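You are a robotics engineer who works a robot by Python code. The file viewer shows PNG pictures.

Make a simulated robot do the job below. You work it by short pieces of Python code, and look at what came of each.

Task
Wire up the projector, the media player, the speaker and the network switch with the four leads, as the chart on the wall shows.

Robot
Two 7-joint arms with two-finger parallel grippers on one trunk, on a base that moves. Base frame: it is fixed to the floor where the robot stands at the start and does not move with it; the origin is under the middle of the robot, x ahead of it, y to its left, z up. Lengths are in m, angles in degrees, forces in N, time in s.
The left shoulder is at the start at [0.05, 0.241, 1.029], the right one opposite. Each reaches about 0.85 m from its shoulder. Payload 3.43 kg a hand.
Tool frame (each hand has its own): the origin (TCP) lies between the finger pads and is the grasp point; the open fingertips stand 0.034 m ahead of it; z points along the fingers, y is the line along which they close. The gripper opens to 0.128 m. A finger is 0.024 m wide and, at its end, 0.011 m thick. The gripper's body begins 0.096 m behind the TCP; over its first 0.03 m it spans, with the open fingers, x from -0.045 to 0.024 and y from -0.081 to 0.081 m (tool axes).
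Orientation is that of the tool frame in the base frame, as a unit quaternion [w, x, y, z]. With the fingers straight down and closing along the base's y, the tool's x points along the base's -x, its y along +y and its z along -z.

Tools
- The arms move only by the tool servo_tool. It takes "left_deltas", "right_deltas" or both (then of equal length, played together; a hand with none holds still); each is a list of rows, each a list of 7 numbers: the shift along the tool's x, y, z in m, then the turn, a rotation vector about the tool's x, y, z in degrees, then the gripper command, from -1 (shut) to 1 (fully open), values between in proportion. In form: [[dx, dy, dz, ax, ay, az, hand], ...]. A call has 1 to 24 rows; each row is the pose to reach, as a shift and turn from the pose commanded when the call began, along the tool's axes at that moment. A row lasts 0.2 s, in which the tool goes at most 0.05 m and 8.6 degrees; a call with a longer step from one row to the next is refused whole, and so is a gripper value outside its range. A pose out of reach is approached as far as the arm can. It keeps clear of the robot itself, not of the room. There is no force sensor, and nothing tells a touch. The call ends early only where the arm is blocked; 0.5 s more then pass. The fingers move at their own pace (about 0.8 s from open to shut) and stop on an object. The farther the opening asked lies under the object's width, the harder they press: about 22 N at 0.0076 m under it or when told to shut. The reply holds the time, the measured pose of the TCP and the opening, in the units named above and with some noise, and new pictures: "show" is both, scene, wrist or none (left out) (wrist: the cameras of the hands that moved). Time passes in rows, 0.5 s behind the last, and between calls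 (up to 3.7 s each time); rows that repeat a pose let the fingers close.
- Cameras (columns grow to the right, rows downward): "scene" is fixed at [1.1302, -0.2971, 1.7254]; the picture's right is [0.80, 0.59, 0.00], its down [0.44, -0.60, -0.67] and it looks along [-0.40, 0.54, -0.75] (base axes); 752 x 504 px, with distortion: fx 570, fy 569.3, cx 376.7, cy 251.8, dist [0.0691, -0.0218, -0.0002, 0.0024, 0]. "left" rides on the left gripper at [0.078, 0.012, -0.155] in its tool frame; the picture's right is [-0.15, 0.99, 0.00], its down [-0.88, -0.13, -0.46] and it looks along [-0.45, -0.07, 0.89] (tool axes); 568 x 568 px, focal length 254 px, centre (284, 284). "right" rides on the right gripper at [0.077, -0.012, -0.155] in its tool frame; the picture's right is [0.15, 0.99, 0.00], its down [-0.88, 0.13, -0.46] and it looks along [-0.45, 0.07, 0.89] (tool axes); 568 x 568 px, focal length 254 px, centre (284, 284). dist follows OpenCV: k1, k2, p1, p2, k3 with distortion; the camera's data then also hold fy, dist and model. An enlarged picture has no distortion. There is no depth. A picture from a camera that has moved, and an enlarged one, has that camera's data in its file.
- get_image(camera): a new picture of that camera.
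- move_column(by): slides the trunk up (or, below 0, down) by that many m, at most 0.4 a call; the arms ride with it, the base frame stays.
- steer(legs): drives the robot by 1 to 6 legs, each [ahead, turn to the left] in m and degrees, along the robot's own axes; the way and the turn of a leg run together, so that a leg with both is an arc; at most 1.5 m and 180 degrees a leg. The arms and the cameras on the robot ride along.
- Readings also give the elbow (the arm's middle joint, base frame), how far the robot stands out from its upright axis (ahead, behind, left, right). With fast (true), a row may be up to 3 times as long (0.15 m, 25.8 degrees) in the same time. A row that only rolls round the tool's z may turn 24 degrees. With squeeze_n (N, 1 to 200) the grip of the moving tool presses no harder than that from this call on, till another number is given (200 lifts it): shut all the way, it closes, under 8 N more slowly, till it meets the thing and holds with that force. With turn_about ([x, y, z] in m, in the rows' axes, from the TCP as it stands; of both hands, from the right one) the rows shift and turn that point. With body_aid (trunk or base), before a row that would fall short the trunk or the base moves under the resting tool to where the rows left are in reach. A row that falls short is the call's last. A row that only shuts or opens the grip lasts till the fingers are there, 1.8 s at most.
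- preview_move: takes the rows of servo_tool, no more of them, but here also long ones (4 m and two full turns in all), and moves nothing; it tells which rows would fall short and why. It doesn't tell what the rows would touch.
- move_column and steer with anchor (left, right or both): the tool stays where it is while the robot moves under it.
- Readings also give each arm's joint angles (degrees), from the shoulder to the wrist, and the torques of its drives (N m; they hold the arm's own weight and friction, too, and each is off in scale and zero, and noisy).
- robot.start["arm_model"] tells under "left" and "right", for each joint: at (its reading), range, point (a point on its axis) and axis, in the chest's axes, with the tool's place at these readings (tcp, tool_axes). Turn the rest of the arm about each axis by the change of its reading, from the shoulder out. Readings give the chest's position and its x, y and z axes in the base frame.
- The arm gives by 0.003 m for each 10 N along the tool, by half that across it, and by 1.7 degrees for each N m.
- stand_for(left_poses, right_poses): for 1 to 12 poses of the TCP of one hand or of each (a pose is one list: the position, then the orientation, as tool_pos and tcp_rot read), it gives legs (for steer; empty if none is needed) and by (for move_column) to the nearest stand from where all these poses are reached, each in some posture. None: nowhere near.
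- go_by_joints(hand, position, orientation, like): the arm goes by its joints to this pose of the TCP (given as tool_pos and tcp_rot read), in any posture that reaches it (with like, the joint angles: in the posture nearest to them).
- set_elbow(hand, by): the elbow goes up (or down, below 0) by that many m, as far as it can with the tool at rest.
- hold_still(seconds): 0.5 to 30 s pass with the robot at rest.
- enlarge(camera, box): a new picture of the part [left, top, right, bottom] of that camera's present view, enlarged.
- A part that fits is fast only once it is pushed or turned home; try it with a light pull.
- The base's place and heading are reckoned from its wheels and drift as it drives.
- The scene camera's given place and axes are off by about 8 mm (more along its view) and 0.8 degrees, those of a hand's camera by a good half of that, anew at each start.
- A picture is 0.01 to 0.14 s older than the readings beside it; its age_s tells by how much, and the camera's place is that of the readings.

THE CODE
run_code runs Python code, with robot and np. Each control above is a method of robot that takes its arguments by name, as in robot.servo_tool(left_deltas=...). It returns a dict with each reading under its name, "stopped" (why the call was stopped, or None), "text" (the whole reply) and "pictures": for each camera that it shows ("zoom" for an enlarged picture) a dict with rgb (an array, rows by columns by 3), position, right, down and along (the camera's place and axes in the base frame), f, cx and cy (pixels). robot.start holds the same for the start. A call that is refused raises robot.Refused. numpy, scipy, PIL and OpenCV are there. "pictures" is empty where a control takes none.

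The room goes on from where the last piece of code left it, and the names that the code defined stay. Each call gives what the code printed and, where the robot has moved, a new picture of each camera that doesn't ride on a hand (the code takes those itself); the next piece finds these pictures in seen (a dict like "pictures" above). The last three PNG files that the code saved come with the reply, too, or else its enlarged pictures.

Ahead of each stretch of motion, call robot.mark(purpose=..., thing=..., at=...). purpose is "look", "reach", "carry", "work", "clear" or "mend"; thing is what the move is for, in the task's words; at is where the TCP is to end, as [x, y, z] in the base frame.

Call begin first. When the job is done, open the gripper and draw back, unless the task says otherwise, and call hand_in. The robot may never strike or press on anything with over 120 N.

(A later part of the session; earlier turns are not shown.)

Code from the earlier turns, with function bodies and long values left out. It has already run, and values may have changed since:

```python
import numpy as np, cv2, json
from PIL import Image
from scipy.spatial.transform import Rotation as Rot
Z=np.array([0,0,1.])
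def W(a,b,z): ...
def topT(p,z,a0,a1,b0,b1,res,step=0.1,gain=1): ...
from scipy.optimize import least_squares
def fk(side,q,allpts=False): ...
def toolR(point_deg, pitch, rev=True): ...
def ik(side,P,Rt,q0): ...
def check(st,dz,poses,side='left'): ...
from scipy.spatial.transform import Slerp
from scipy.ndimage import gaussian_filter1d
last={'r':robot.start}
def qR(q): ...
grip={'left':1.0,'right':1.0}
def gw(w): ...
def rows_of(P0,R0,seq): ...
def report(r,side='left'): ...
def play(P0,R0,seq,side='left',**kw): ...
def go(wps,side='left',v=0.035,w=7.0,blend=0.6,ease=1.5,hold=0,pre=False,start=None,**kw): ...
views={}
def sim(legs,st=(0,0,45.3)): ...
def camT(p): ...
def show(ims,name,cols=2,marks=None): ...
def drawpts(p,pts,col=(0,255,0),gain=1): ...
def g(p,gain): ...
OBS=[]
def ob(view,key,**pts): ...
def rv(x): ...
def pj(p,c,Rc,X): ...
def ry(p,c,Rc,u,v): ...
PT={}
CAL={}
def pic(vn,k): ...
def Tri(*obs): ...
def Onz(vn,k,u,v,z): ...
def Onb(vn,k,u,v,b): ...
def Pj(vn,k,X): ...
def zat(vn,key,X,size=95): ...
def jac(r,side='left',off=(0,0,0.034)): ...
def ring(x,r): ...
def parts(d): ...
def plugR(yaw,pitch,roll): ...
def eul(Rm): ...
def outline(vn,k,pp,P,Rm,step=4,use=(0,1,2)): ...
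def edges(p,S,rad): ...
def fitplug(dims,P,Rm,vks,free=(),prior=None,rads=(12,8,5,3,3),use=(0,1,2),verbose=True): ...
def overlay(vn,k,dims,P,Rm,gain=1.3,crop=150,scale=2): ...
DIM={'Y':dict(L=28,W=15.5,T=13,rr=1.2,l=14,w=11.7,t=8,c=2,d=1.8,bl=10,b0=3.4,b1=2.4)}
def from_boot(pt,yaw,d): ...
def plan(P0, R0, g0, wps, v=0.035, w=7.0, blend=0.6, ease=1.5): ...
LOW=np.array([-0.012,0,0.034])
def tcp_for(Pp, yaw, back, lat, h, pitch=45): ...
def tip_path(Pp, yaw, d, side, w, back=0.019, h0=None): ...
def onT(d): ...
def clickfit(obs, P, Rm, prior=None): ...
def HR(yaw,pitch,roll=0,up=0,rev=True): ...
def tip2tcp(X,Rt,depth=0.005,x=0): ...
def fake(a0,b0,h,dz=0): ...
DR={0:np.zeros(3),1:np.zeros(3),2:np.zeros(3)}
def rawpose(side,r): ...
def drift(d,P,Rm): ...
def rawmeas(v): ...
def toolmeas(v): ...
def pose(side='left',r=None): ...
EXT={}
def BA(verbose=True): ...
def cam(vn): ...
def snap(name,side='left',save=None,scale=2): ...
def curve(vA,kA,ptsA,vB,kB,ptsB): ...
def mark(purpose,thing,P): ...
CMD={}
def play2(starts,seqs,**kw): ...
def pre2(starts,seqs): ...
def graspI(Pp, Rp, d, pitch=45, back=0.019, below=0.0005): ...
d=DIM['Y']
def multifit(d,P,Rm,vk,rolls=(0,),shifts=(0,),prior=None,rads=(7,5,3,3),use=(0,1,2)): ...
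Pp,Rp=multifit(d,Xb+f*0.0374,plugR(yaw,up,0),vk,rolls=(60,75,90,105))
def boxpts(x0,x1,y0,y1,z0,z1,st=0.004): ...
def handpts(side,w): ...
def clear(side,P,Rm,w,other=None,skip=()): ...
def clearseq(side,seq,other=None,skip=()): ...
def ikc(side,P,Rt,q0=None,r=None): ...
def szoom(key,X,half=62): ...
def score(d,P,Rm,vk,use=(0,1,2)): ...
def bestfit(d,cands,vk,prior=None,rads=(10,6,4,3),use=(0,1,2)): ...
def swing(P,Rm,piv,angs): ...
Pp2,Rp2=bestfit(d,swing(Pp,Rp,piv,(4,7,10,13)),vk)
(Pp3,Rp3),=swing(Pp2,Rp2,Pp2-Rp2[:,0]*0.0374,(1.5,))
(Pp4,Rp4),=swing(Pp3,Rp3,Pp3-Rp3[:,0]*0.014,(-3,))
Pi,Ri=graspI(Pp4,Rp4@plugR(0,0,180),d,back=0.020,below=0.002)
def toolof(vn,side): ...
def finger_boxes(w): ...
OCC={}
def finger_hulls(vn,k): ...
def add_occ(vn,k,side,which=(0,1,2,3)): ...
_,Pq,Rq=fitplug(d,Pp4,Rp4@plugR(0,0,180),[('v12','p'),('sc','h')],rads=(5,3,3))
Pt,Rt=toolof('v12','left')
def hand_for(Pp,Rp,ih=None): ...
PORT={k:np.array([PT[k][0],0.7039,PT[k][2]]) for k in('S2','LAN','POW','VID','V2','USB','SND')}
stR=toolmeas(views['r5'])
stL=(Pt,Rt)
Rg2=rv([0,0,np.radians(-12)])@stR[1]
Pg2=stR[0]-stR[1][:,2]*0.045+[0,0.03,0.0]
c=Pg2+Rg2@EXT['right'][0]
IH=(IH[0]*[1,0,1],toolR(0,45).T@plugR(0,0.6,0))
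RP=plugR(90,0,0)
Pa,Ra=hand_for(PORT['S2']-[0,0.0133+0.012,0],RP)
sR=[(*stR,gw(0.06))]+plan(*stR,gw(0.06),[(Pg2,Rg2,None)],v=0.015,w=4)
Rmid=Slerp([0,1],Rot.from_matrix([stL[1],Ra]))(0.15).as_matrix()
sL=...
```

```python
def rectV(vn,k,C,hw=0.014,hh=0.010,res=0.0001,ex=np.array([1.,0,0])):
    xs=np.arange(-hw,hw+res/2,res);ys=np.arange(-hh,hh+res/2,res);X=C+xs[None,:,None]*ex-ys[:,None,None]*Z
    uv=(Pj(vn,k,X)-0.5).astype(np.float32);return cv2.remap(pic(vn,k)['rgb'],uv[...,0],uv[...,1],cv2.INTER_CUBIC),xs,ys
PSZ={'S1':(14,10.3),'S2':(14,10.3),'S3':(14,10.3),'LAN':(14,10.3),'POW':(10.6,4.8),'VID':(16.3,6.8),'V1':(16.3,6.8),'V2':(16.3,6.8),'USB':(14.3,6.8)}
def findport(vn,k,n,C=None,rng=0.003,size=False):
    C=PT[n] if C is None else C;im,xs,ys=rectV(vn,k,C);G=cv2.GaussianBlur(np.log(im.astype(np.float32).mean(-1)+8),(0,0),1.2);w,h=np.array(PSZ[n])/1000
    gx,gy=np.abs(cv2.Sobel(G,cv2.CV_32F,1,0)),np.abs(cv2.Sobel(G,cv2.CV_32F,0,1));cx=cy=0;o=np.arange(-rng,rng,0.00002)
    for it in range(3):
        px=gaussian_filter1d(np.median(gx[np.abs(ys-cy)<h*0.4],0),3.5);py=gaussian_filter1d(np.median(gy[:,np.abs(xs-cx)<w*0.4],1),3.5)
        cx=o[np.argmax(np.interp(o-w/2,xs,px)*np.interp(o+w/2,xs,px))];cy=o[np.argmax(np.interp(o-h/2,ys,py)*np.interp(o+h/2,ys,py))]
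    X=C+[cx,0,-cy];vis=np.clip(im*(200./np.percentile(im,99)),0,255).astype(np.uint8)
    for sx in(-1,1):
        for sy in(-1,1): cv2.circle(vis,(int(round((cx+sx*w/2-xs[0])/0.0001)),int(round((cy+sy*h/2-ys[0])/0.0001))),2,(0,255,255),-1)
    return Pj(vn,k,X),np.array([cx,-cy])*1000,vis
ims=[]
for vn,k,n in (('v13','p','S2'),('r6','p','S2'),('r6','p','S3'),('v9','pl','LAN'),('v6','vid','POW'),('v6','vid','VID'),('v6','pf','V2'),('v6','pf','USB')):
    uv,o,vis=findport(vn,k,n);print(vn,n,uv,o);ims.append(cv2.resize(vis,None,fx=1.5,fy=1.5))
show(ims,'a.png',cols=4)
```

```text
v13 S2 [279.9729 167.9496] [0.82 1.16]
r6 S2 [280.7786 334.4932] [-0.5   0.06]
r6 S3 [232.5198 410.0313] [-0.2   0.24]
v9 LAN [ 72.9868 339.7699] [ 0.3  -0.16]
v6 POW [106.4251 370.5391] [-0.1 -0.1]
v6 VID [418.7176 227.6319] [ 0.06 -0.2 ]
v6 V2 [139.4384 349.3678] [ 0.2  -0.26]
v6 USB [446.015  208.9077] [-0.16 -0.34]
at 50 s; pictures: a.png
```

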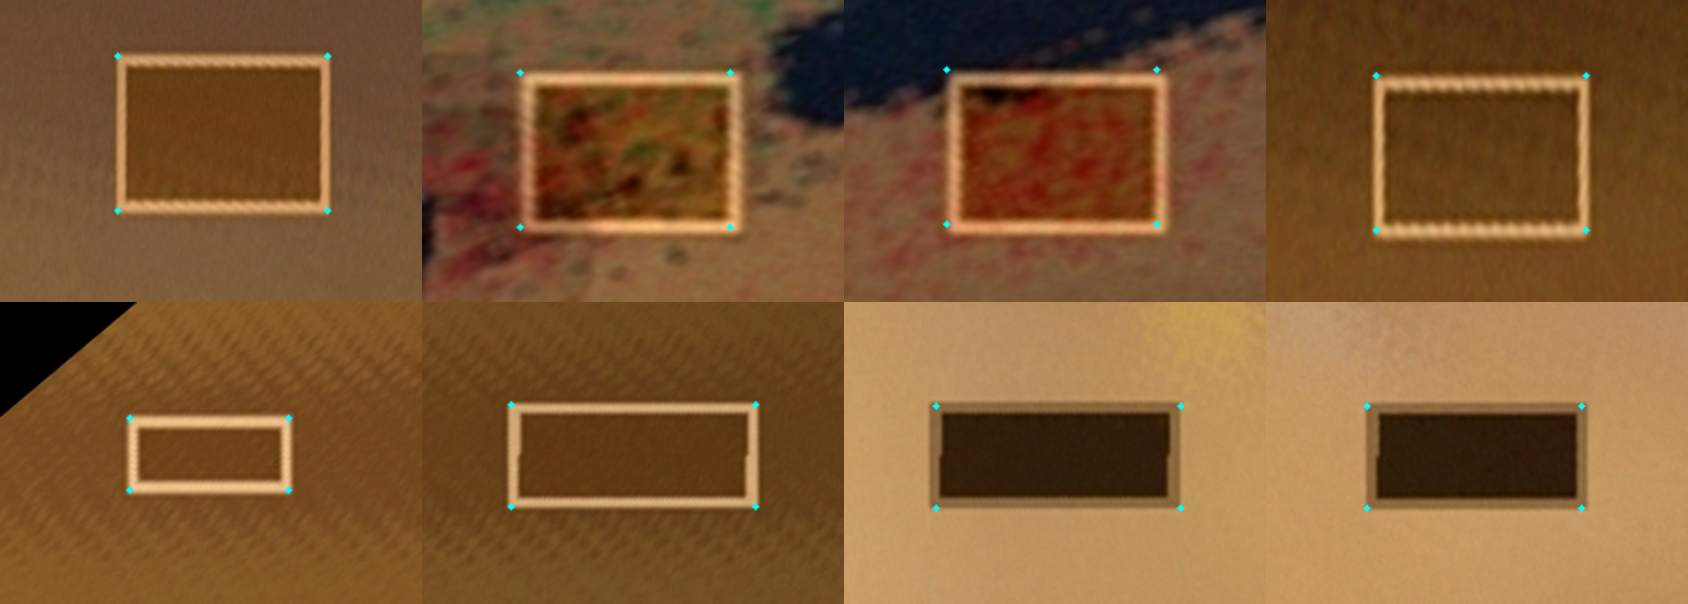

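```python
PSZ={'S1':(13,9),'S2':(13,9),'S3':(13,9),'LAN':(13,9),'POW':(9.6,3.6),'VID':(15.1,5.7),'V1':(15.1,5.7),'V2':(15.1,5.7),'USB':(13.2,5.7),'AV':(4.7,),'SND':(4.7,)}
def findport(vn,k,n,C=None,rng=0.0035,ex=np.array([1.,0,0]),dark=None):
    C=PT[n] if C is None else C;im,xs,ys=rectV(vn,k,C,ex=ex);G=np.log(im.astype(np.float32).mean(-1)+8);sz=np.array(PSZ[n])/1000
    hw,hh=int((sz[0]/2+0.002)/0.0001),int((sz[-1]/2+0.002)/0.0001);x,y=np.meshgrid(np.arange(-hw,hw+1)*0.0001,np.arange(-hh,hh+1)*0.0001)
    dd=np.maximum(np.abs(x)-sz[0]/2,np.abs(y)-sz[1]/2) if len(sz)==2 else np.hypot(x,y)-sz[0]/2
    dark=n in('V1','V2','USB','AV','SND') if dark is None else dark
    Tm=np.where(dd<0,-1.,np.where(dd<0.0007,-0.25,0)) if dark else np.where(dd<0,-0.1,np.where(dd<0.0007,1.,0))
    M=cv2.matchTemplate(G,cv2.GaussianBlur(Tm.astype(np.float32),(0,0),1.5),cv2.TM_CCOEFF_NORMED);ox,oy=xs[hw:len(xs)-hw],ys[hh:len(ys)-hh]
    M=np.where((np.abs(oy)[:,None]<rng)&(np.abs(ox)[None]<rng),M,-1);j,i=np.unravel_index(M.argmax(),M.shape)
    sub=lambda a,b,c:0.5*(a-c)/(a-2*b+c) if a-2*b+c<0 else 0
    cx=ox[i]+0.0001*sub(*M[j,i-1:i+2]);cy=oy[j]+0.0001*sub(*M[j-1:j+2,i])
    return Pj(vn,k,C+ex*cx-Z*cy),np.array([cx,-cy])*1000,float(M.max())
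def seeports(vn,names,add=True,thr=0.6):
    for n in names:
        u,v=Pj(vn,None,PT[n])
        if not(12<u<556 and 12<v<556): continue
        zat(vn,n,PT[n]);uv,o,q=findport(vn,n,n);print('  ',vn,n,np.round(o,2),round(q,2),end=';')
        OBS[:]=[x for x in OBS if not(x[0]==vn and x[2]==n)]
        if q>thr and add: OBS.append((vn,n,n,uv))
    print()
for i,(v,k,n,uv) in enumerate(list(OBS)):
    if n in PSZ:
        uv2,o,q=findport(v,k,n);print(v,n,np.round(uv2-uv,1),round(q,2),end='; ')
        if q>0.6 and np.abs(uv2-uv).max()<4: OBS[i]=(v,k,n,uv2)
print()
seeports('v13',['S1','S2','S3','LAN','POW']);seeports('r6',['S2','S3','LAN','POW','VID'])
BA(False);print({k:PT[k] for k in PSZ})
PORT={k:np.array([PT[k][0],PT[k][1],PT[k][2]]) for k in('S2','LAN','POW','VID','V2','USB','SND')}
Pt,Rt=toolof('v13','left');Pq,Rq=Pt+Rt@IH[0],Rt@IH[1];print('pred',Pq,eul(Rq))
add_occ('sc','h','left');add_occ('r6','p','left');vk=[('v13','p'),('sc','h'),('r6','p')]
show([overlay(*x,d,Pq,Rq,crop=130) for x in vk],'a.png',cols=3)
```

```text
v0 S1 [-0.1  0.7] 0.89; v0 LAN [-0.9  0.4] 0.91; v1 S1 [ 0.2 -0.1] 0.87; v1 S2 [0.4 0.4] 0.88; v1 S3 [-0.1  0.8] 0.87; v1 LAN [0.3 0.9] 0.87; v1 POW [ 0.4 -3.6] 0.84; v1 VID [-1.3 -1.1] 0.71; v1 V1 [0.4 1.5] 0.97; v1 V2 [-0.7 -0.5] 0.96; v1 USB [-0.1  0.3] 0.96; v1 AV [-0.5  1.1] 0.93; v2 V1 [-0.3 -1.5] 0.99; v2 V2 [-0.3  0.6] 0.99; v2 USB [0.6 0.5] 0.91; v2 AV [-0.  -0.3] 0.97; v2 LAN [-0.   0.5] 0.93; v2 POW [ 0.2 -0.6] 0.91; v2 VID [0.3 0.7] 0.91; v3 USB [0.2 0.8] 0.99; v3 V2 [-0.2  0.4] 0.98; v3 AV [-0.9 -0.1] 0.97; v3 SND [0.8 0.9] 0.85; v6 V2 [0.6 0.5] 0.99; v6 USB [0.5 0.3] 0.99; v6 V1 [1.1 0.5] 0.99; v6 AV [0.2 0.5] 0.97; v6 SND [-0.1  0.4] 0.98; v6 POW [0.8 0.5] 0.97; v6 VID [1.4 0.7] 0.96; v9 S1 [ 1.4 -0.1] 0.91; v9 S2 [1.3 0.6] 0.9; v9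 S3 [0.7 0.8] 0.89; v9 LAN [0.6 0.4] 0.92; v9 POW [-0.  -0.3] 0.95; v9 VID [0.3 0.4] 0.96; v9 V1 [0.  0.4] 0.96; v9 V2 [-2.4  0.9] 0.99; v9 USB [-1.9  1.2] 0.99; rs LAN [-0.1  0.3] 0.91; rs POW [0.7 0.5] 0.91; r1 LAN [ 0.2 -0. ] 0.95; 
   v13 S1 [1.22 1.55] 0.89;   v13 S2 [0.85 1.13] 0.92;   v13 S3 [0.58 0.99] 0.91;   v13 LAN [0.76 0.3 ] 0.94;   v13 POW [1.3  0.04] 0.96;
   r6 S2 [-0.1  -0.15] 0.79;   r6 S3 [ 0.18 -0.2 ] 0.73;   r6 LAN [ 0.91 -0.41] 0.84;   r6 POW [0.84 0.09] 0.92;   r6 VID [ 1.09 -0.24] 0.95;
cost 46.466960593160195 175 
L [ 0.0013  0.0029 -0.0001 -0.0034  0.0011  0.0071] +- [0.0004 0.0003 0.0006 0.001  0.0009 0.0011] 
R [ 0.0068  0.0053 -0.008   0.0061 -0.0004 -0.0097] +- [0.0006 0.0005 0.0007 0.002  0.0019 0.0012] 
scene [-0.0099  0.0128 -0.0043 -0.0053  0.009   0.0047] fing [-0.0239  0.0074 -0.0001] drift {1: array([0., 0., 0.]), 0: array([-0.0014, -0.0081,  0.0156]), 2: array([ 0.0012,  0.001 , -0.0028])}
  big sc yel4 yL2 [ 1.  -2.6]
{'S1': array([0.0676, 0.7039, 0.8278]), 'S2': array([0.1078, 0.7038, 0.8279]), 'S3': array([0.1479, 0.7039, 0.8279]), 'LAN': array([0.2279, 0.7041, 0.8278]), 'POW': array([0.278 , 0.7041, 0.8277]), 'VID': array([0.3281, 0.7041, 0.8278]), 'V1': array([0.4181, 0.704 , 0.828 ]), 'V2': array([0.4701, 0.7042, 0.8278]), 'USB': array([0.5231, 0.7042, 0.8278]), 'AV': array([0.5762, 0.7042, 0.8277]), 'SND': array([0.6282, 0.7042, 0.8278])}
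pred [0.106  0.6773 0.8282] [90.2395  0.0651  0.0783]
at 50 s; pictures: a.png
```

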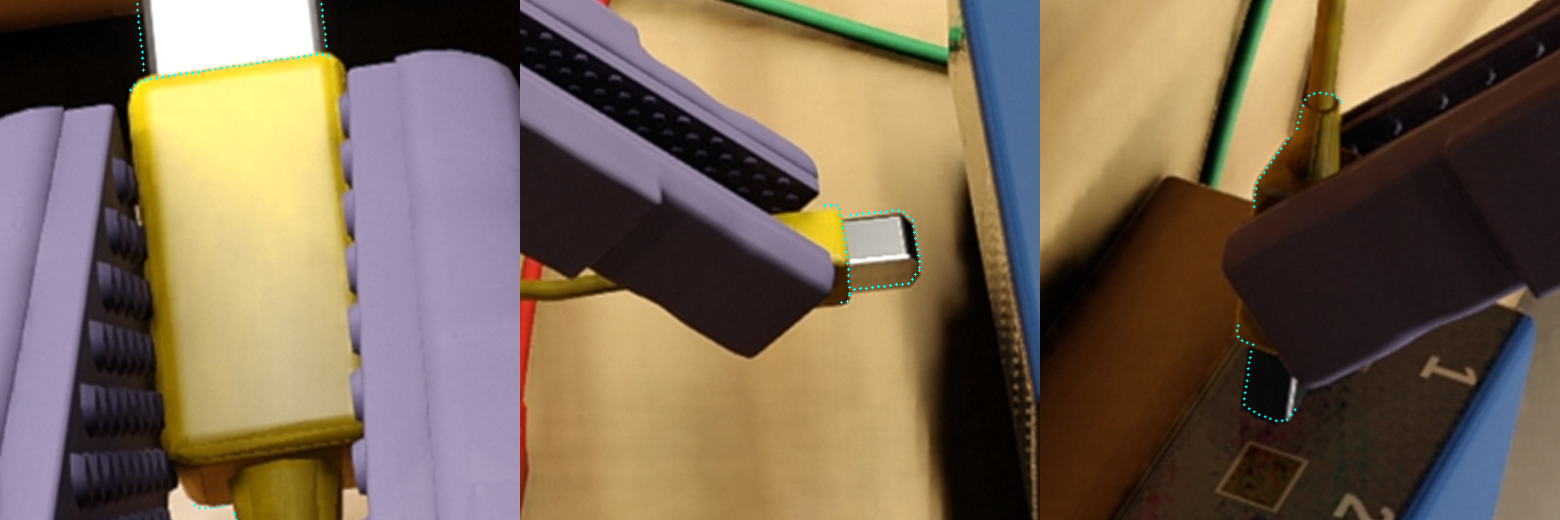

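```python
ZT=0.7798;DIM['Y'].update(w=11.8,t=7.7);d=DIM['Y']
for k in PORT: PORT[k][1]=0.7041;PORT[k][2]=0.8278
PORT['S2'][1]=0.7039
def heldprior(Pt,Rt,ih,sp=0.0008,sa=0.02):
    def pr(P,Rm,dd):
        p=Rt.T@(P-Pt);e=Rot.from_matrix((Rt@ih[1]).T@Rm).as_rotvec()
        return np.r_[(p-ih[0])/[sp,0.0004,sp],e/[0.008,sa,0.008]]
    return pr
def held(vn,vk,d,port,upd=True,rads=(4,3,2),sp=0.0008,sa=0.02,side='left',axis=None):
    global IH
    Pt,Rt=toolof(vn,side);_,Pq,Rq=fitplug(d,Pt+Rt@IH[0],Rt@IH[1],vk,prior=heldprior(Pt,Rt,IH,sp,sa),rads=rads)
    ih=(Rt.T@(Pq-Pt),Rt.T@Rq);tip=Pq+Rq[:,0]*d['l']/1000
    print('in hand',ih[0],np.round(eul(toolR(0,45)@ih[1]),1),'| tip-port mm',np.round((tip-port)*1000,2),'| body gap',round((port-Pq)[1]*1000,2))
    if upd: IH=ih
    show([overlay(*x,d,Pq,Rq,crop=170) for x in vk],'a.png',cols=len(vk));return Pq,Rq,Pt,Rt
Pq,Rq,Pt,Rt=held('v13',vk,d,PORT['S2'])
Pa,Ra=hand_for(PORT['S2']-[0,0.0133+0.002,0],RP)
mark('carry','yellow plug',Pa)
sL=plan(Pt,Rt,-1,[(Pa-[0,0.004,0],Ra,None,0.005),(Pa,Ra,None,0.003)],ease=1)
r=play2({'left':(Pt,Rt)},{'left':sL})
def localise(vn,names):
    # refine this view's camera from known ports, with the readings as prior
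    v=views[vn];CAL['cams'].pop(vn,None);seeports(vn,names);ob_=[o for o in OBS if o[0]==vn and o[2] in PT];P,Rm=toolmeas(v);c,Rc=EXT[v['side']]
    def cm(x): R2=rv(x[3:])@Rm;return P+x[:3]+R2@c,R2@Rc
    f=lambda x:np.concatenate([(pj(v['z'][k],*cm(x),PT[n])-uv)/0.7 for _,k,n,uv in ob_]+[x/([0.0006]*3+[0.0016]*3)])
    s=least_squares(f,np.zeros(6),x_scale=1e-3,loss='soft_l1',f_scale=1.5);CAL['cams'][vn]=cm(s.x);print('   ',vn,'shift',np.round(s.x*1000,2),'cost',round(s.cost,1))
snap('v14');snap('r7','right');X=PORT['S2']-[0,0.012,0];zat('v14','p',X);zat('r7','p',X);szoom('h',X)
localise('v14',['S1','S3','LAN','POW']);localise('r7',['S3','LAN','POW','VID'])
add_occ('sc','h','left');add_occ('r7','p','left');vk=[('v14','p'),('sc','h'),('r7','p')]
Pq,Rq,Pt,Rt=held('v14',vk,d,PORT['S2']);print(r['left_joint torques'])
```

```text
P [0.106  0.6775 0.8277] eul [90.2 -0.4  0.4] sd [0.04 0.06 0.11] [0.2 0.4 0.1] rms 0.27 {}
in hand [0.0075 0.     0.0432] [-0.   0.2  0.3] | tip-port mm [ -1.81 -13.15  -0.15] | body gap 26.41
t 50.8 stopped None P [0.1086 0.6524 0.8535] z [ 0.007   0.7038 -0.7104] y [ 1.     -0.0042  0.0057] w 0.0142 q [111.4, 62.1, -117.0, 122.0, -130.9, 63.3, 80.1] elbow [-0.1528  0.34    1.0799]
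   v14 S1 [0.53 1.79] 0.88;   v14 S3 [-0.11  2.03] 0.92;   v14 LAN [-0.61  1.96] 0.92;   v14 POW [-1.07  2.2 ] 0.97;
    v14 shift [-0.12 -0.74 -0.49 -0.26  1.05 -0.27] cost 1.7
   r7 S3 [0.36 0.32] 0.71;   r7 LAN [0.43 0.3 ] 0.85;   r7 POW [0.55 0.37] 0.93;   r7 VID [0.59 0.32] 0.95;
    r7 shift [-0.52 -0.01 -0.26 -0.29 -0.08 -0.17] cost 0.7
P [0.1083 0.6879 0.8278] eul [89.9 -2.9  0.3] sd [0.04 0.07 0.13] [0.3 0.4 0.1] rms 0.39 {}
in hand [0.0072 0.     0.0432] [ 0.2 -2.7  0.5] | tip-port mm [ 0.59 -2.74 -0.69] | body gap 15.98
[9.35, -1.79, 7.97, -0.59, -0.81, -0.13, 0.1]
at 51 s; pictures: scene
```

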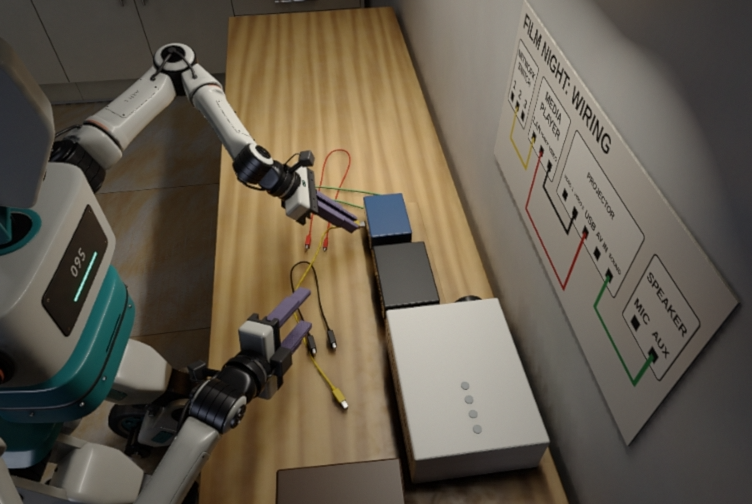

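View /workdir/runs/start0/a.png

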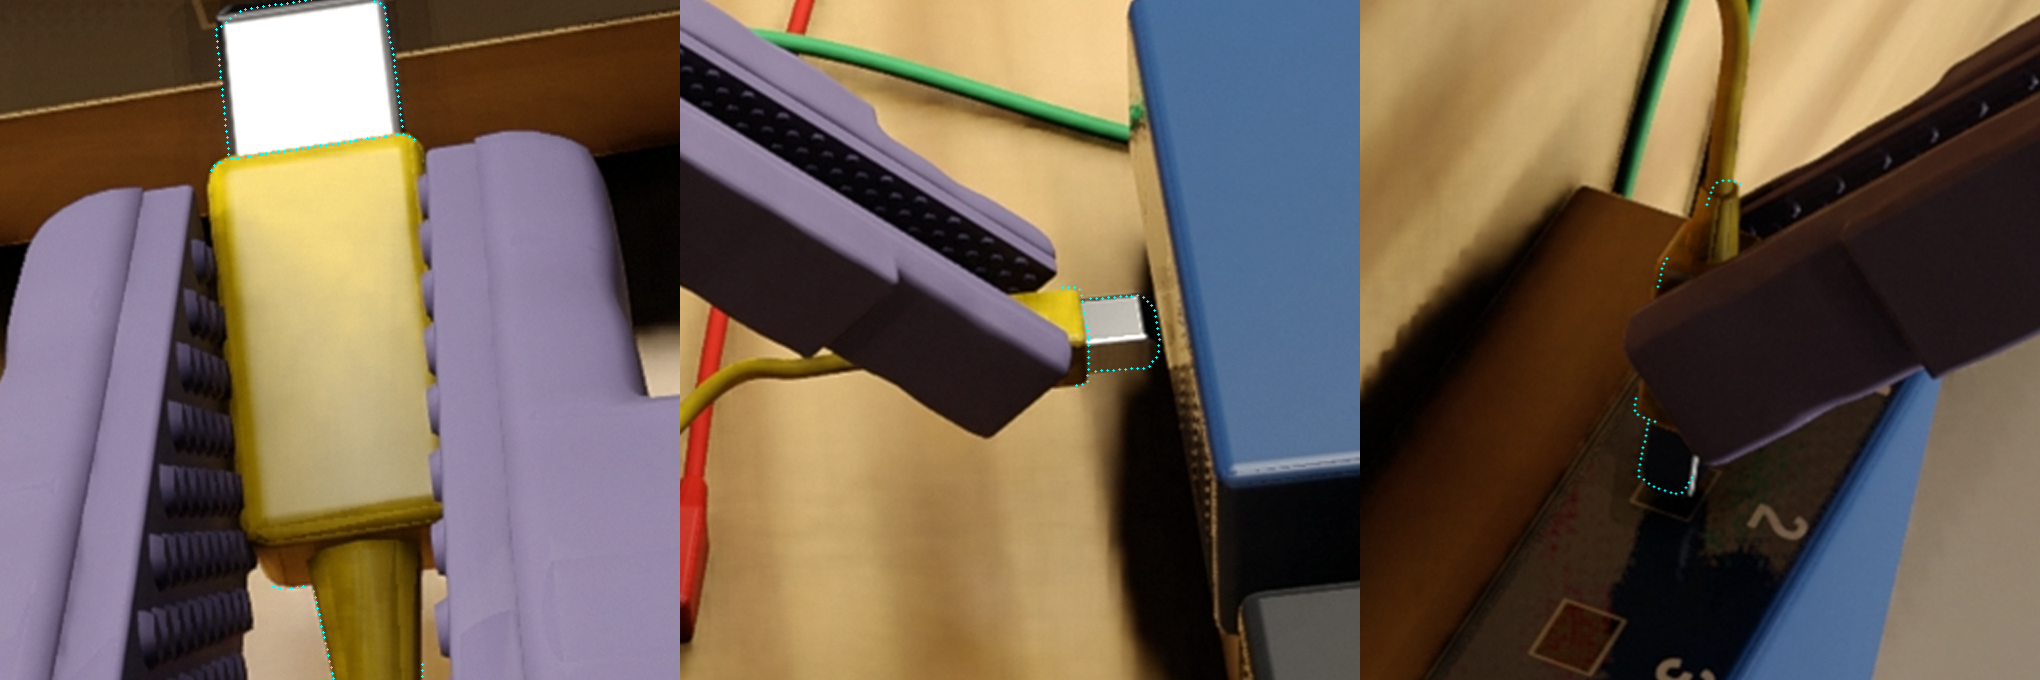

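```python
IH=(np.array([0.0074,0,0.0432]),toolR(0,45).T@plugR(0,-0.4,0))
tau0=np.array(r['left_joint torques']);sc_ref=szoom('ref',[0.108,0.73,0.84])
def force(r,tau0,side='left'):
    J=jac(r,side);F=np.linalg.lstsq(J[:6],(np.array(r[side+'_joint torques'])-tau0)[:6],rcond=None)[0];return np.round(F,1)
def nudge(steps,side='left',g_=None,**kw):
    # steps: offsets in mm (table frame) from the present commanded pose, one per row
    P,Rm=CMD[side];seq=[(P+np.array(s)/1000,Rm,grip[side] if g_ is None else g_) for s in steps];return play2({side:(P,Rm)},{side:seq},**kw)
def ramp(to,n,first=None):
    to=np.array(to,float);o=[to*(i+1)/n for i in range(n)]
    if first is not None: o=[np.array([to[0]*min(1,(i+1)/first),x[1],to[2]*min(1,(i+1)/first)]) for i,x in enumerate(o)]
    return o
mark('work','yellow plug',CMD['left'][0]+[0,0.017,0])
r=nudge(ramp([-0.5,17.5,0.4],8,1));print('F',force(r,tau0))
snap('v15');snap('r8','right');X=PORT['S2']-[0,0.008,0];zat('v15','p',X);zat('r8','p',X);szoom('h',[0.108,0.73,0.84])
localise('v15',['S1','S3','LAN','POW'])
Pt,Rt=toolof('v15','left');print('body gap by hand',(PORT['S2']-(Pt+Rt@IH[0]))*1000)
show([g(views['v15']['z']['p'],1.3),g(views['r8']['z']['p'],2)],'b.png');show([sc_ref,views['sc']['z']['h']],'c.png')
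```

```text
t 52.9 stopped None P [0.106  0.6653 0.8539] z [ 0.0059  0.7009 -0.7133] y [ 1.     -0.0044  0.004 ] w 0.0142 q [110.7, 60.5, -116.4, 118.5, -129.2, 62.1, 78.2] elbow [-0.1442  0.3463  1.0811]
F [ 0.6  9.  -2.3]
   v15 S1 [-0.73  0.48] 0.89;   v15 S3 [-1.02  0.75] 0.91;   v15 LAN [-1.15  0.69] 0.94;   v15 POW [-1.4   0.96] 0.97;
    v15 shift [ 0.88 -0.22 -0.11 -0.07  0.97 -0.38] cost 1.8
body gap by hand [0.1096 2.558  0.2644]
at 53 s; pictures: scene, b.png, c.png
```

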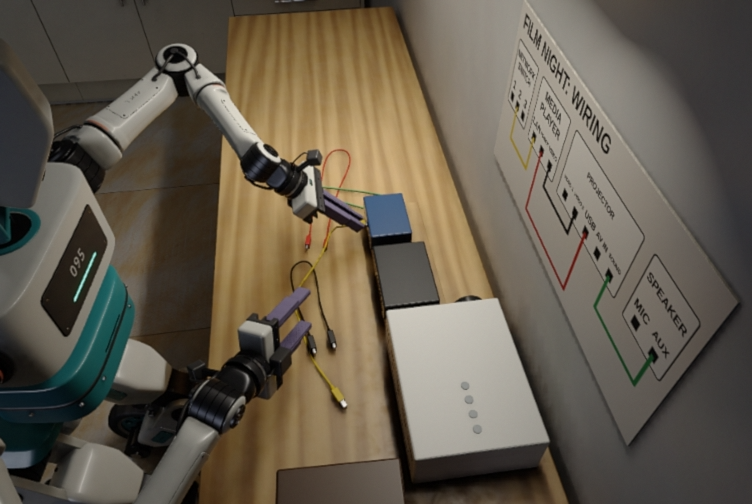

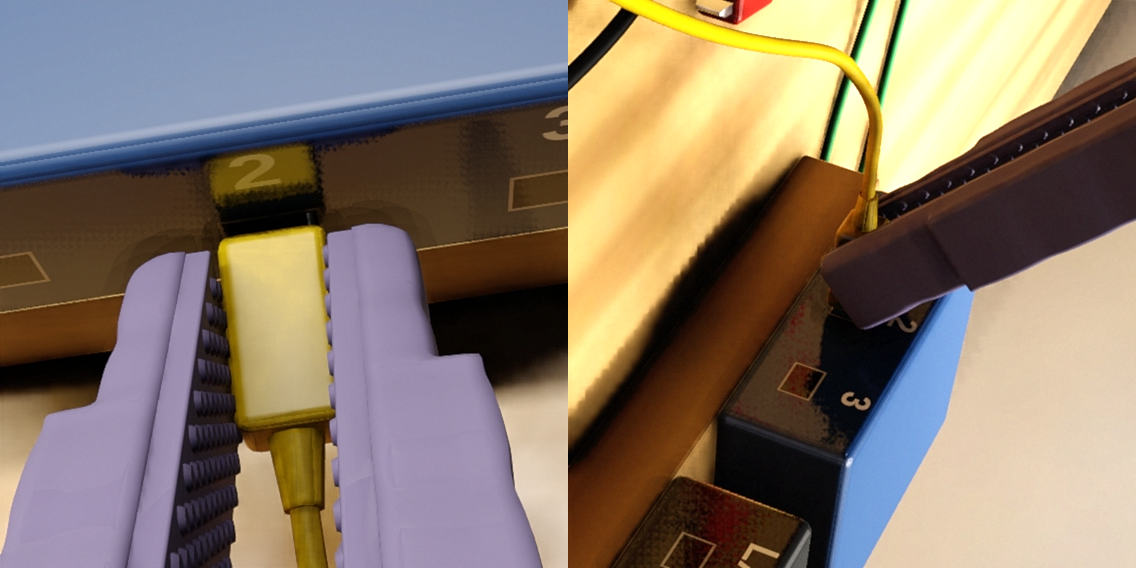

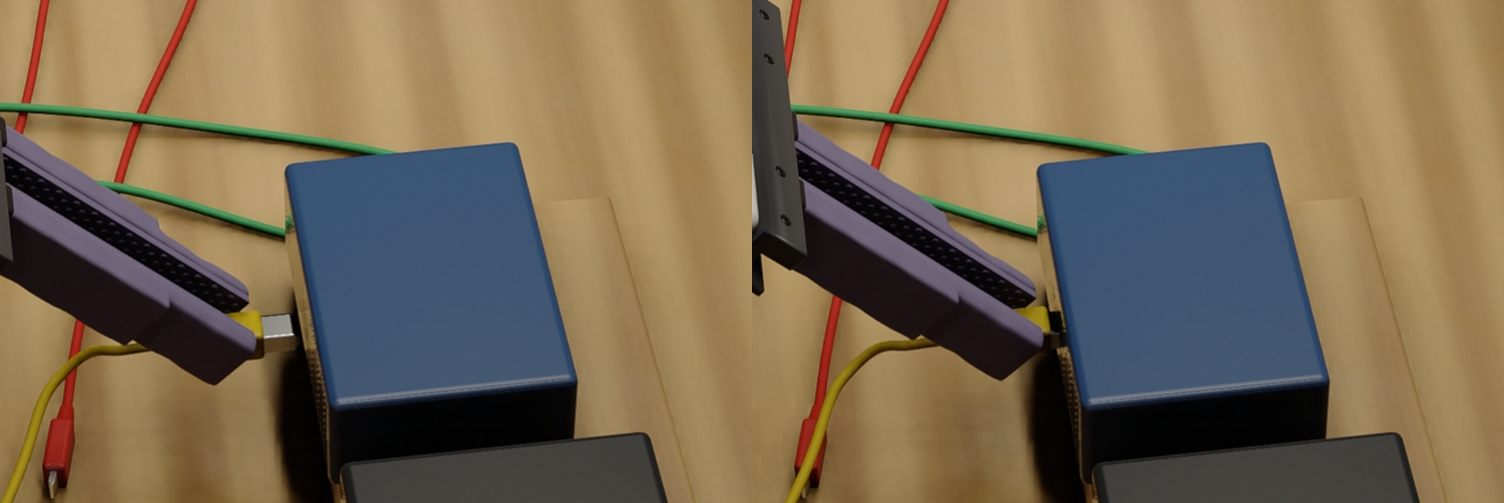

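```python
def gapcheck(vn,port,names,d,scX=None,save='b.png'):
    snap(vn);zat(vn,'p',port-[0,0.008,0]);localise(vn,names);Pt,Rt=toolof(vn,'left')
    P0_,R0_=Pt+Rt@IH[0],Rt@IH[1]
    _,Pq,Rq=fitplug(d,P0_,R0_,[(vn,'p')],prior=lambda P,Rm,dd:np.r_[(P-P0_)/[0.0005,0.003,0.0002],Rot.from_matrix(R0_.T@Rm).as_rotvec()/0.02],use=(0,2),rads=(8,4,3),verbose=False)
    print('gap by hand',np.round((port-P0_)*1000,2),'by outline',np.round((port-Pq)*1000,2))
    s=szoom('h',port+[0,0.0,0.0] if scX is None else scX,half=40);h=s['rgb'].shape[0]
    Image.fromarray(np.hstack([cv2.resize(overlay(vn,'p',d,Pq,Rq,crop=200),(h,h),interpolation=cv2.INTER_AREA),g(s,1.5)])).save(save)
mark('work','yellow plug',CMD['left'][0]+[0,0.005,0])
r=nudge(ramp([0,5,0.3],3));print('F',force(r,tau0))
gapcheck('v16',PORT['S2'],['S1','S3','LAN','POW'],d)
```

```text
t 53.6 stopped None P [0.1077 0.6673 0.8529] z [ 0.0027  0.6953 -0.7188] y [ 1.     -0.0022  0.0016] w 0.0142 q [110.6, 60.0, -116.2, 117.6, -128.4, 62.0, 77.7] elbow [-0.1428  0.3509  1.0809]
F [-0.1 12.7  0.1]
   v16 S1 [-0.56 -1.1 ] 0.86;   v16 S3 [-0.21 -0.95] 0.88;   v16 LAN [ 0.39 -1.14] 0.91;   v16 POW [ 0.67 -0.96] 0.95;
    v16 shift [ 0.32  0.48 -0.03  0.07  0.91  0.31] cost 1.2
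gap by hand [ 0.06 -0.02  0.22] by outline [-0.16  0.01  0.23]
at 54 s; pictures: scene, b.png
```

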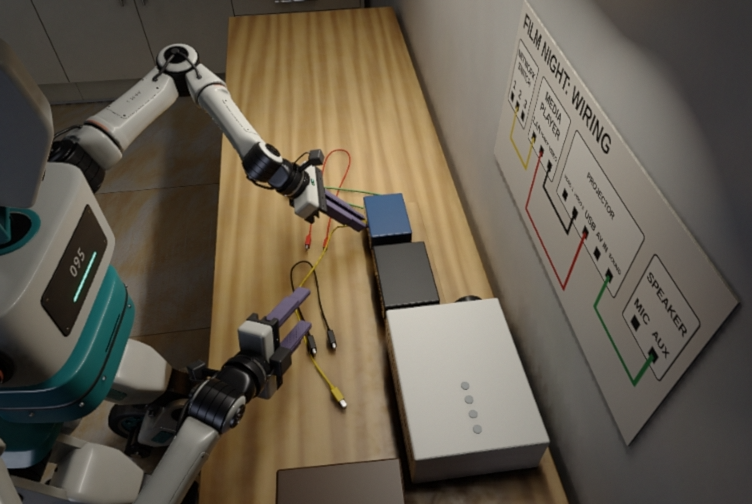

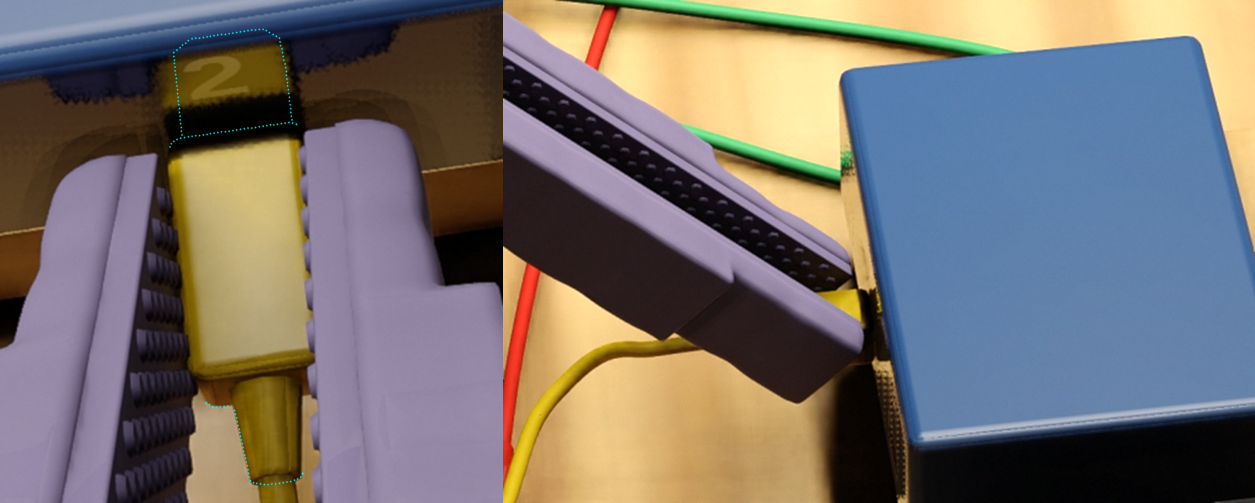

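```python
mark('work','yellow plug',CMD['left'][0]+[0,-0.0085,0])
r=nudge(ramp([0,-8.5,-0.3],3));print('F',force(r,tau0))
gapcheck('v17',PORT['S2'],['S1','S3','LAN','POW'],d)
snap('r9','right');szoom('y2',[0.48,0.59,0.79]);zat('r9','y2',[0.48,0.59,0.79]);zat('v17','y2',[0.45,0.57,0.79])
show([views['sc']['z']['y2'],szoom('mid',[0.3,0.57,0.79])],'c.png')
```

```text
t 54.4 stopped None P [0.1077 0.667  0.8525] z [ 0.0035  0.7012 -0.713 ] y [ 1.    -0.002  0.003] w 0.0142 q [110.4, 60.5, -116.1, 118.4, -129.6, 62.1, 78.3] elbow [-0.1493  0.347   1.0804]
F [-1.1 -0.6  3. ]
   v17 S1 [-0.29 -2.58] 0.83;   v17 S3 [ 0.38 -2.12] 0.88;   v17 LAN [ 1.06 -1.98] 0.9;   v17 POW [ 1.22 -1.59] 0.96;
    v17 shift [-0.22  0.79  0.58  0.23  1.22 -1.11] cost 2.3
gap by hand [ 0.01 -0.02  0.23] by outline [-0.29  1.27  0.25]
at 54 s; pictures: scene, b.png, c.png
```

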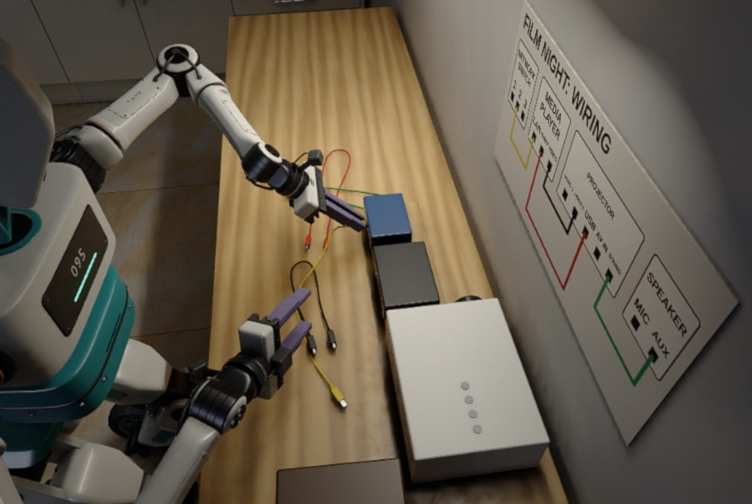

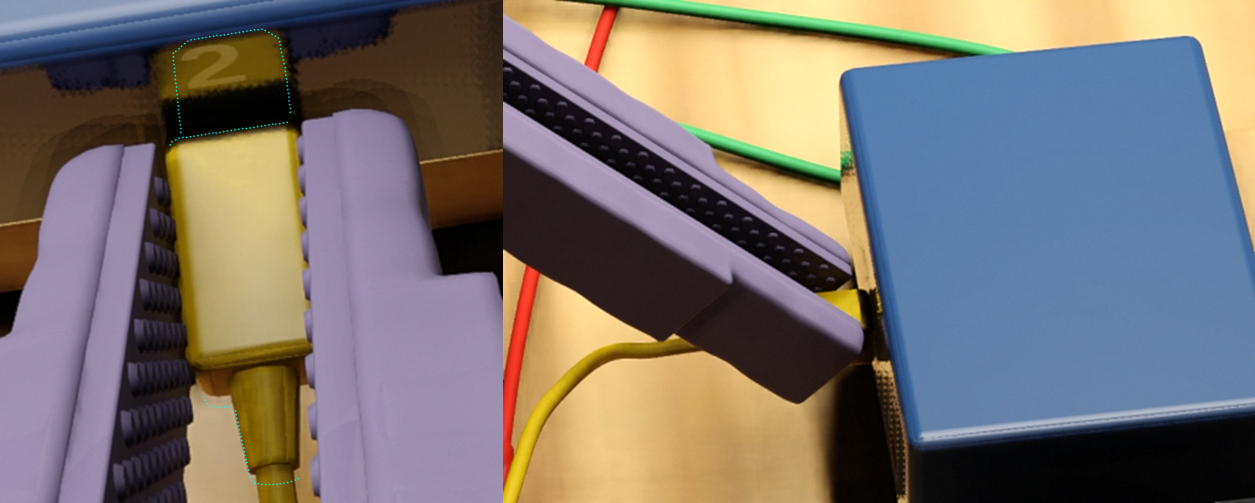

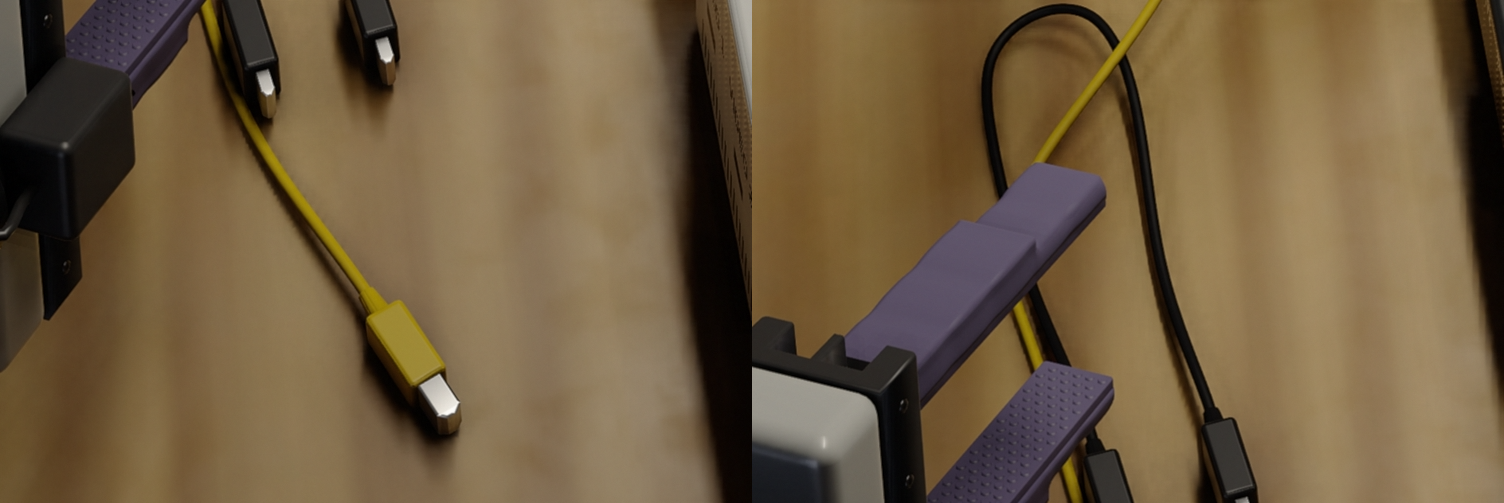

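```python
def lying(vn,k,boot,tip,d,roll=90,extra=()):
    h=ZT+(d['W'] if roll else d['T'])/2000 if 'W' in d else ZT+d['R']/1000
    Xb,Xt=Onz(vn,k,*boot,h),Onz(vn,k,*tip,h);yaw=np.degrees(np.arctan2(*(Xt-Xb)[[1,0]]));Rm=plugR(yaw,0,roll);P=Xb+Rm[:,0]*(d['L']+d['bl'])/1000
    vk=[(vn,k)]+list(extra);_,P,Rm=fitplug(d,P,Rm,vk,prior=onT(0),rads=(6,4,3));show([overlay(*x,d,P,Rm) for x in vk],'a.png',cols=len(vk));return P,Rm
P2,R2=lying('sc','y2',(364,288),(449,420),d)
for uv,z in (((364,288),0.787),((335,248),0.786),((305,208),0.784),((278,170),0.783),((250,130),0.782)): print(Onz('sc','y2',*uv,z))
```

```text
P [0.5053 0.6065 0.7871] eul [24.9 -0.1 90.3] sd [0.3  0.08 0.51] [0.8 0.7 0.3] rms 0.21 {}
[0.4691 0.5902 0.787 ]
[0.4536 0.5825 0.786 ]
[0.4373 0.5744 0.784 ]
[0.422 0.567 0.783]
[0.4057 0.5592 0.782 ]
at 54 s; pictures: a.png
```

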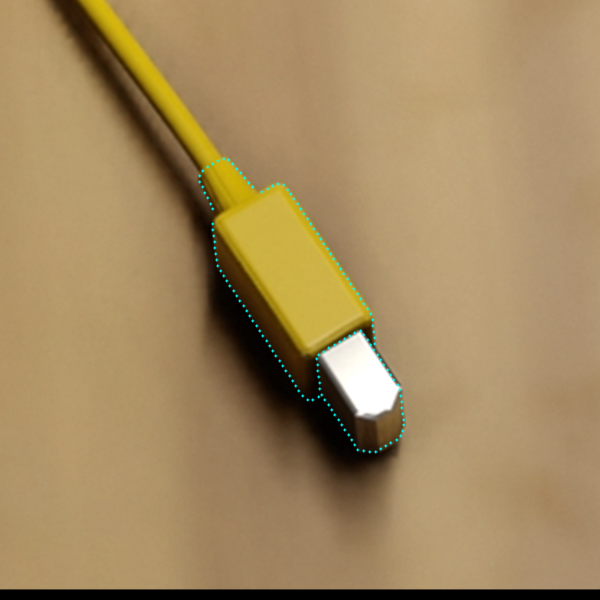

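```python
def pinchpose(X,yaw,pitch=5,roll=0,rev=False,h=0.0003):
    Rg=HR(yaw,pitch,roll,0,rev);c=np.array([[x,y,0.034] for x in(-0.012,0.012) for y in(-0.013,0.013)])@Rg.T
    P=np.array([X[0],X[1],0.])-Rg[:,2]*0.031*[1,1,0];P[2]=ZT+h-c[:,2].min();return P,Rg
RI0=Ri.copy();PI0=Pi.copy()
stL=(CMD['left'][0],CMD['left'][1]);stR=toolmeas(views['r9'])
Pg,Rg=pinchpose([0.447,0.579],26)
sR=plan(*stR,grip['right'],[(Pg+[0,-0.01,0.065],Slerp([0,1],Rot.from_matrix([stR[1],Rg]))(0.75).as_matrix(),gw(0.02)),(Pg+[0,0,0.018],Rg,None,0.02)],v=0.025)
Pwait=np.array([0.225,0.535,0.905]);Rwait=Slerp([0,1],Rot.from_matrix([stL[1],RI0]))(0.8).as_matrix()
sL=[(stL[0]+[0,0.0015,0],stL[1],gw(0.03))]*2+plan(stL[0]+[0,0.0015,0],stL[1],gw(0.03),[(stL[0]-stL[1][:,2]*0.035,stL[1],None,0.015),(Pwait,Rwait,None,0.025)])
clearseq('left',sL,sR);clearseq('right',sR)
if pre2({'left':stL,'right':stR},{'left':sL,'right':sR}):
    mark('reach','yellow lead',Pg)
    play2({'left':stL,'right':stR},{'left':sL,'right':sR})
    snap('r10','right');zat('r10','p',[0.455,0.583,0.786]);snap('v18')
    Xs=[P2-R2[:,0]*0.0374,[0.447,0.579,0.785]]
    show([views['r10']['full'],drawpts(views['r10']['z']['p'],[Pj('r10','p',x) for x in Xs],gain=1.3),views['v18']['full']],'a.png',cols=3);szoom('ref',[0.108,0.68,0.83]);show([views['sc']['z']['ref']],'b.png',cols=1)
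```

```text
left clear {'switch': (0.003, 0), 'riser': (0.02, 1), 'table': (0.04, 0)}
right clear {'table': (0.018, 13)}
19 rows: every row is in reach
t 58.6 stopped None P [0.2239 0.5328 0.9055] z [ 0.6346  0.3034 -0.7108] y [0.2795 0.7674 0.577 ] w 0.0299 q [108.2, 72.1, -101.3, 126.5, -78.9, 47.0, 120.4] elbow [-0.1776  0.2992  1.0634]
t 58.6 stopped None P [0.4434 0.5759 0.8327] z [ 0.0774  0.0429 -0.9961] y [-0.4369  0.8995  0.0048] w 0.0206 q [87.6, 13.6, -79.5, 79.2, -98.8, 101.8, -59.0] elbow [0.6636 0.3877 1.0205]
at 59 s; pictures: scene, a.png, b.png
```

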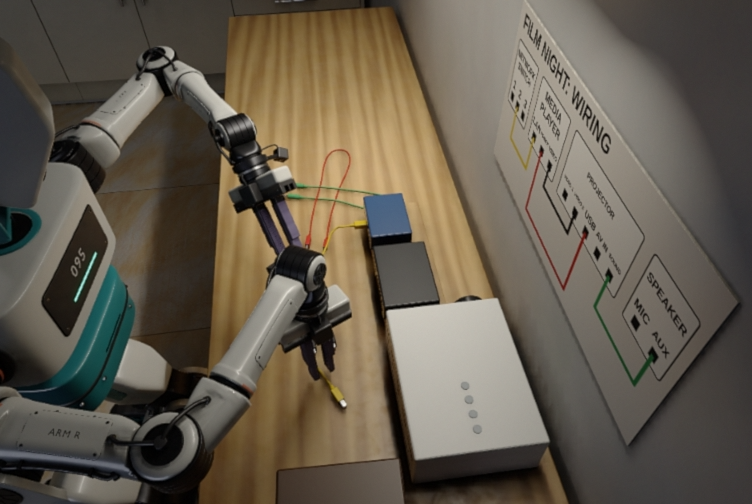

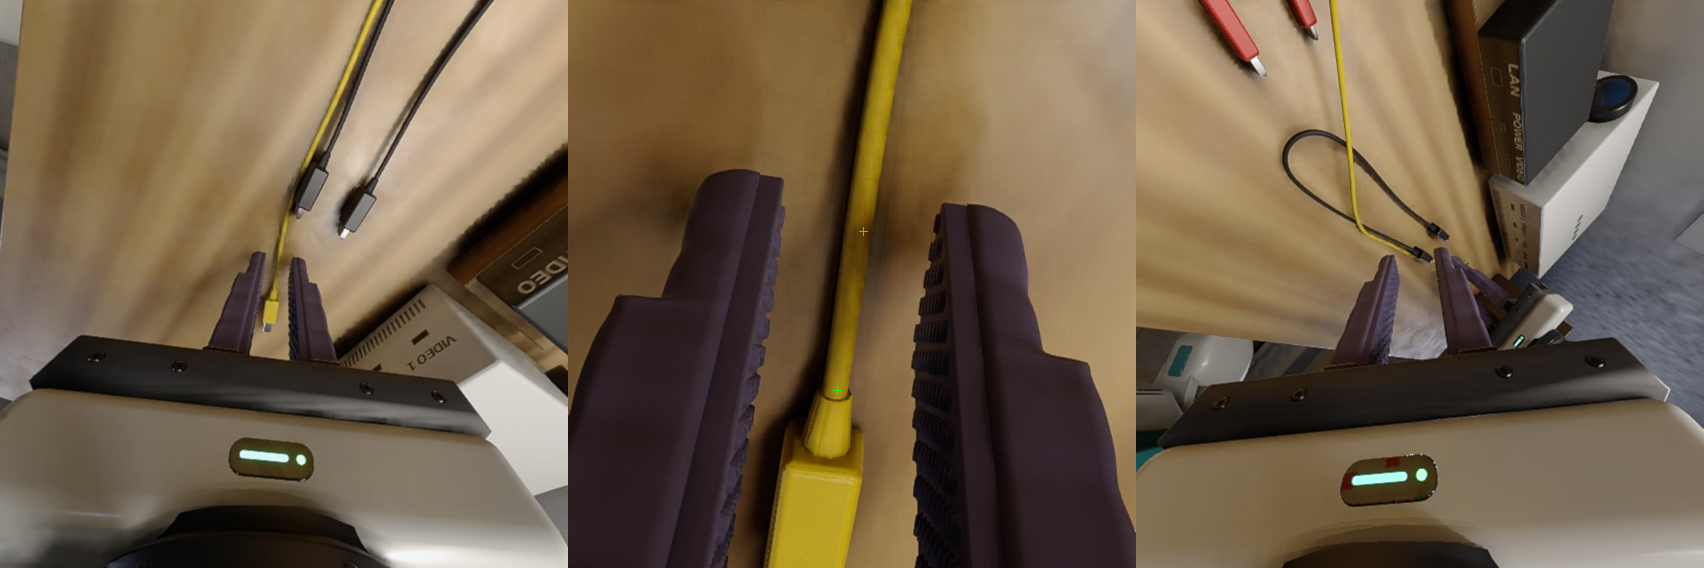

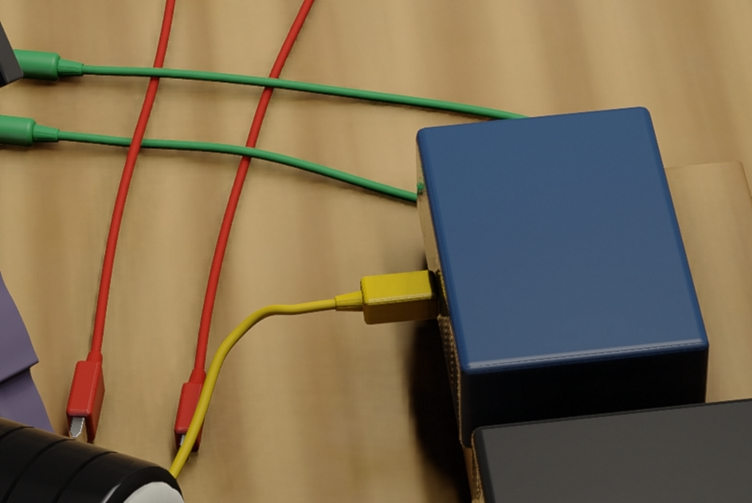

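```python
def lift_seq(st,Pg,Rg,Xh,Rh,first=(0,-0.012,0.025),mid_dz=0.012):
    s=plan(*st,grip['right'],[(Pg,Rg,None,0.008)],ease=1)+[(Pg,Rg,-1)]
    Ph=tip2tcp(Xh,Rh,0.003);P1=Pg+np.array(first);Rm=Slerp([0,1],Rot.from_matrix([Rg,Rh]))(0.5).as_matrix()
    Xm=(P1+Rg[:,2]*0.031+Xh)/2+[0,0,mid_dz]
    return s+plan(Pg,Rg,-1,[(P1,Rg,None,0.012),(tip2tcp(Xm,Rm,0.003),Rm,None,0.025),(Ph,Rh,None,0.025)]),Ph
stR=toolmeas(views['r10']);stL=CMD['left']
Xh=np.array([0.325,0.535,0.872]);Rh=HR(80,5,68,5,False)
sR,Ph=lift_seq(stR,Pg,Rg,Xh,Rh)
clearseq('right',sR,[(*stL,grip['left'])])
if pre2({'right':stR},{'right':sR}):
    mark('carry','yellow lead',Ph)
    play2({'right':stR},{'right':sR})
    X=Xh+[0.005,0.04,-0.025];snap('v19');zat('v19','p',X);snap('r11','right');zat('r11','p',X);szoom('h',X)
    show([views['v19']['z']['p'],views['r11']['z']['p']],'a.png');show([views['sc']['z']['h']],'b.png',cols=1)
```

```text
right clear {'table': (-0.0, 4)}
22 rows: every row is in reach
t 63.9 stopped None P [0.3529 0.5277 0.8832] z [-0.89    0.2783 -0.3612] y [-0.3781 -0.0078  0.9257] w 0.0031 q [54.6, 40.9, -58.4, 112.5, -85.0, 40.9, -125.3] elbow [0.7864 0.2731 0.8995]
at 64 s; pictures: scene, a.png, b.png
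```

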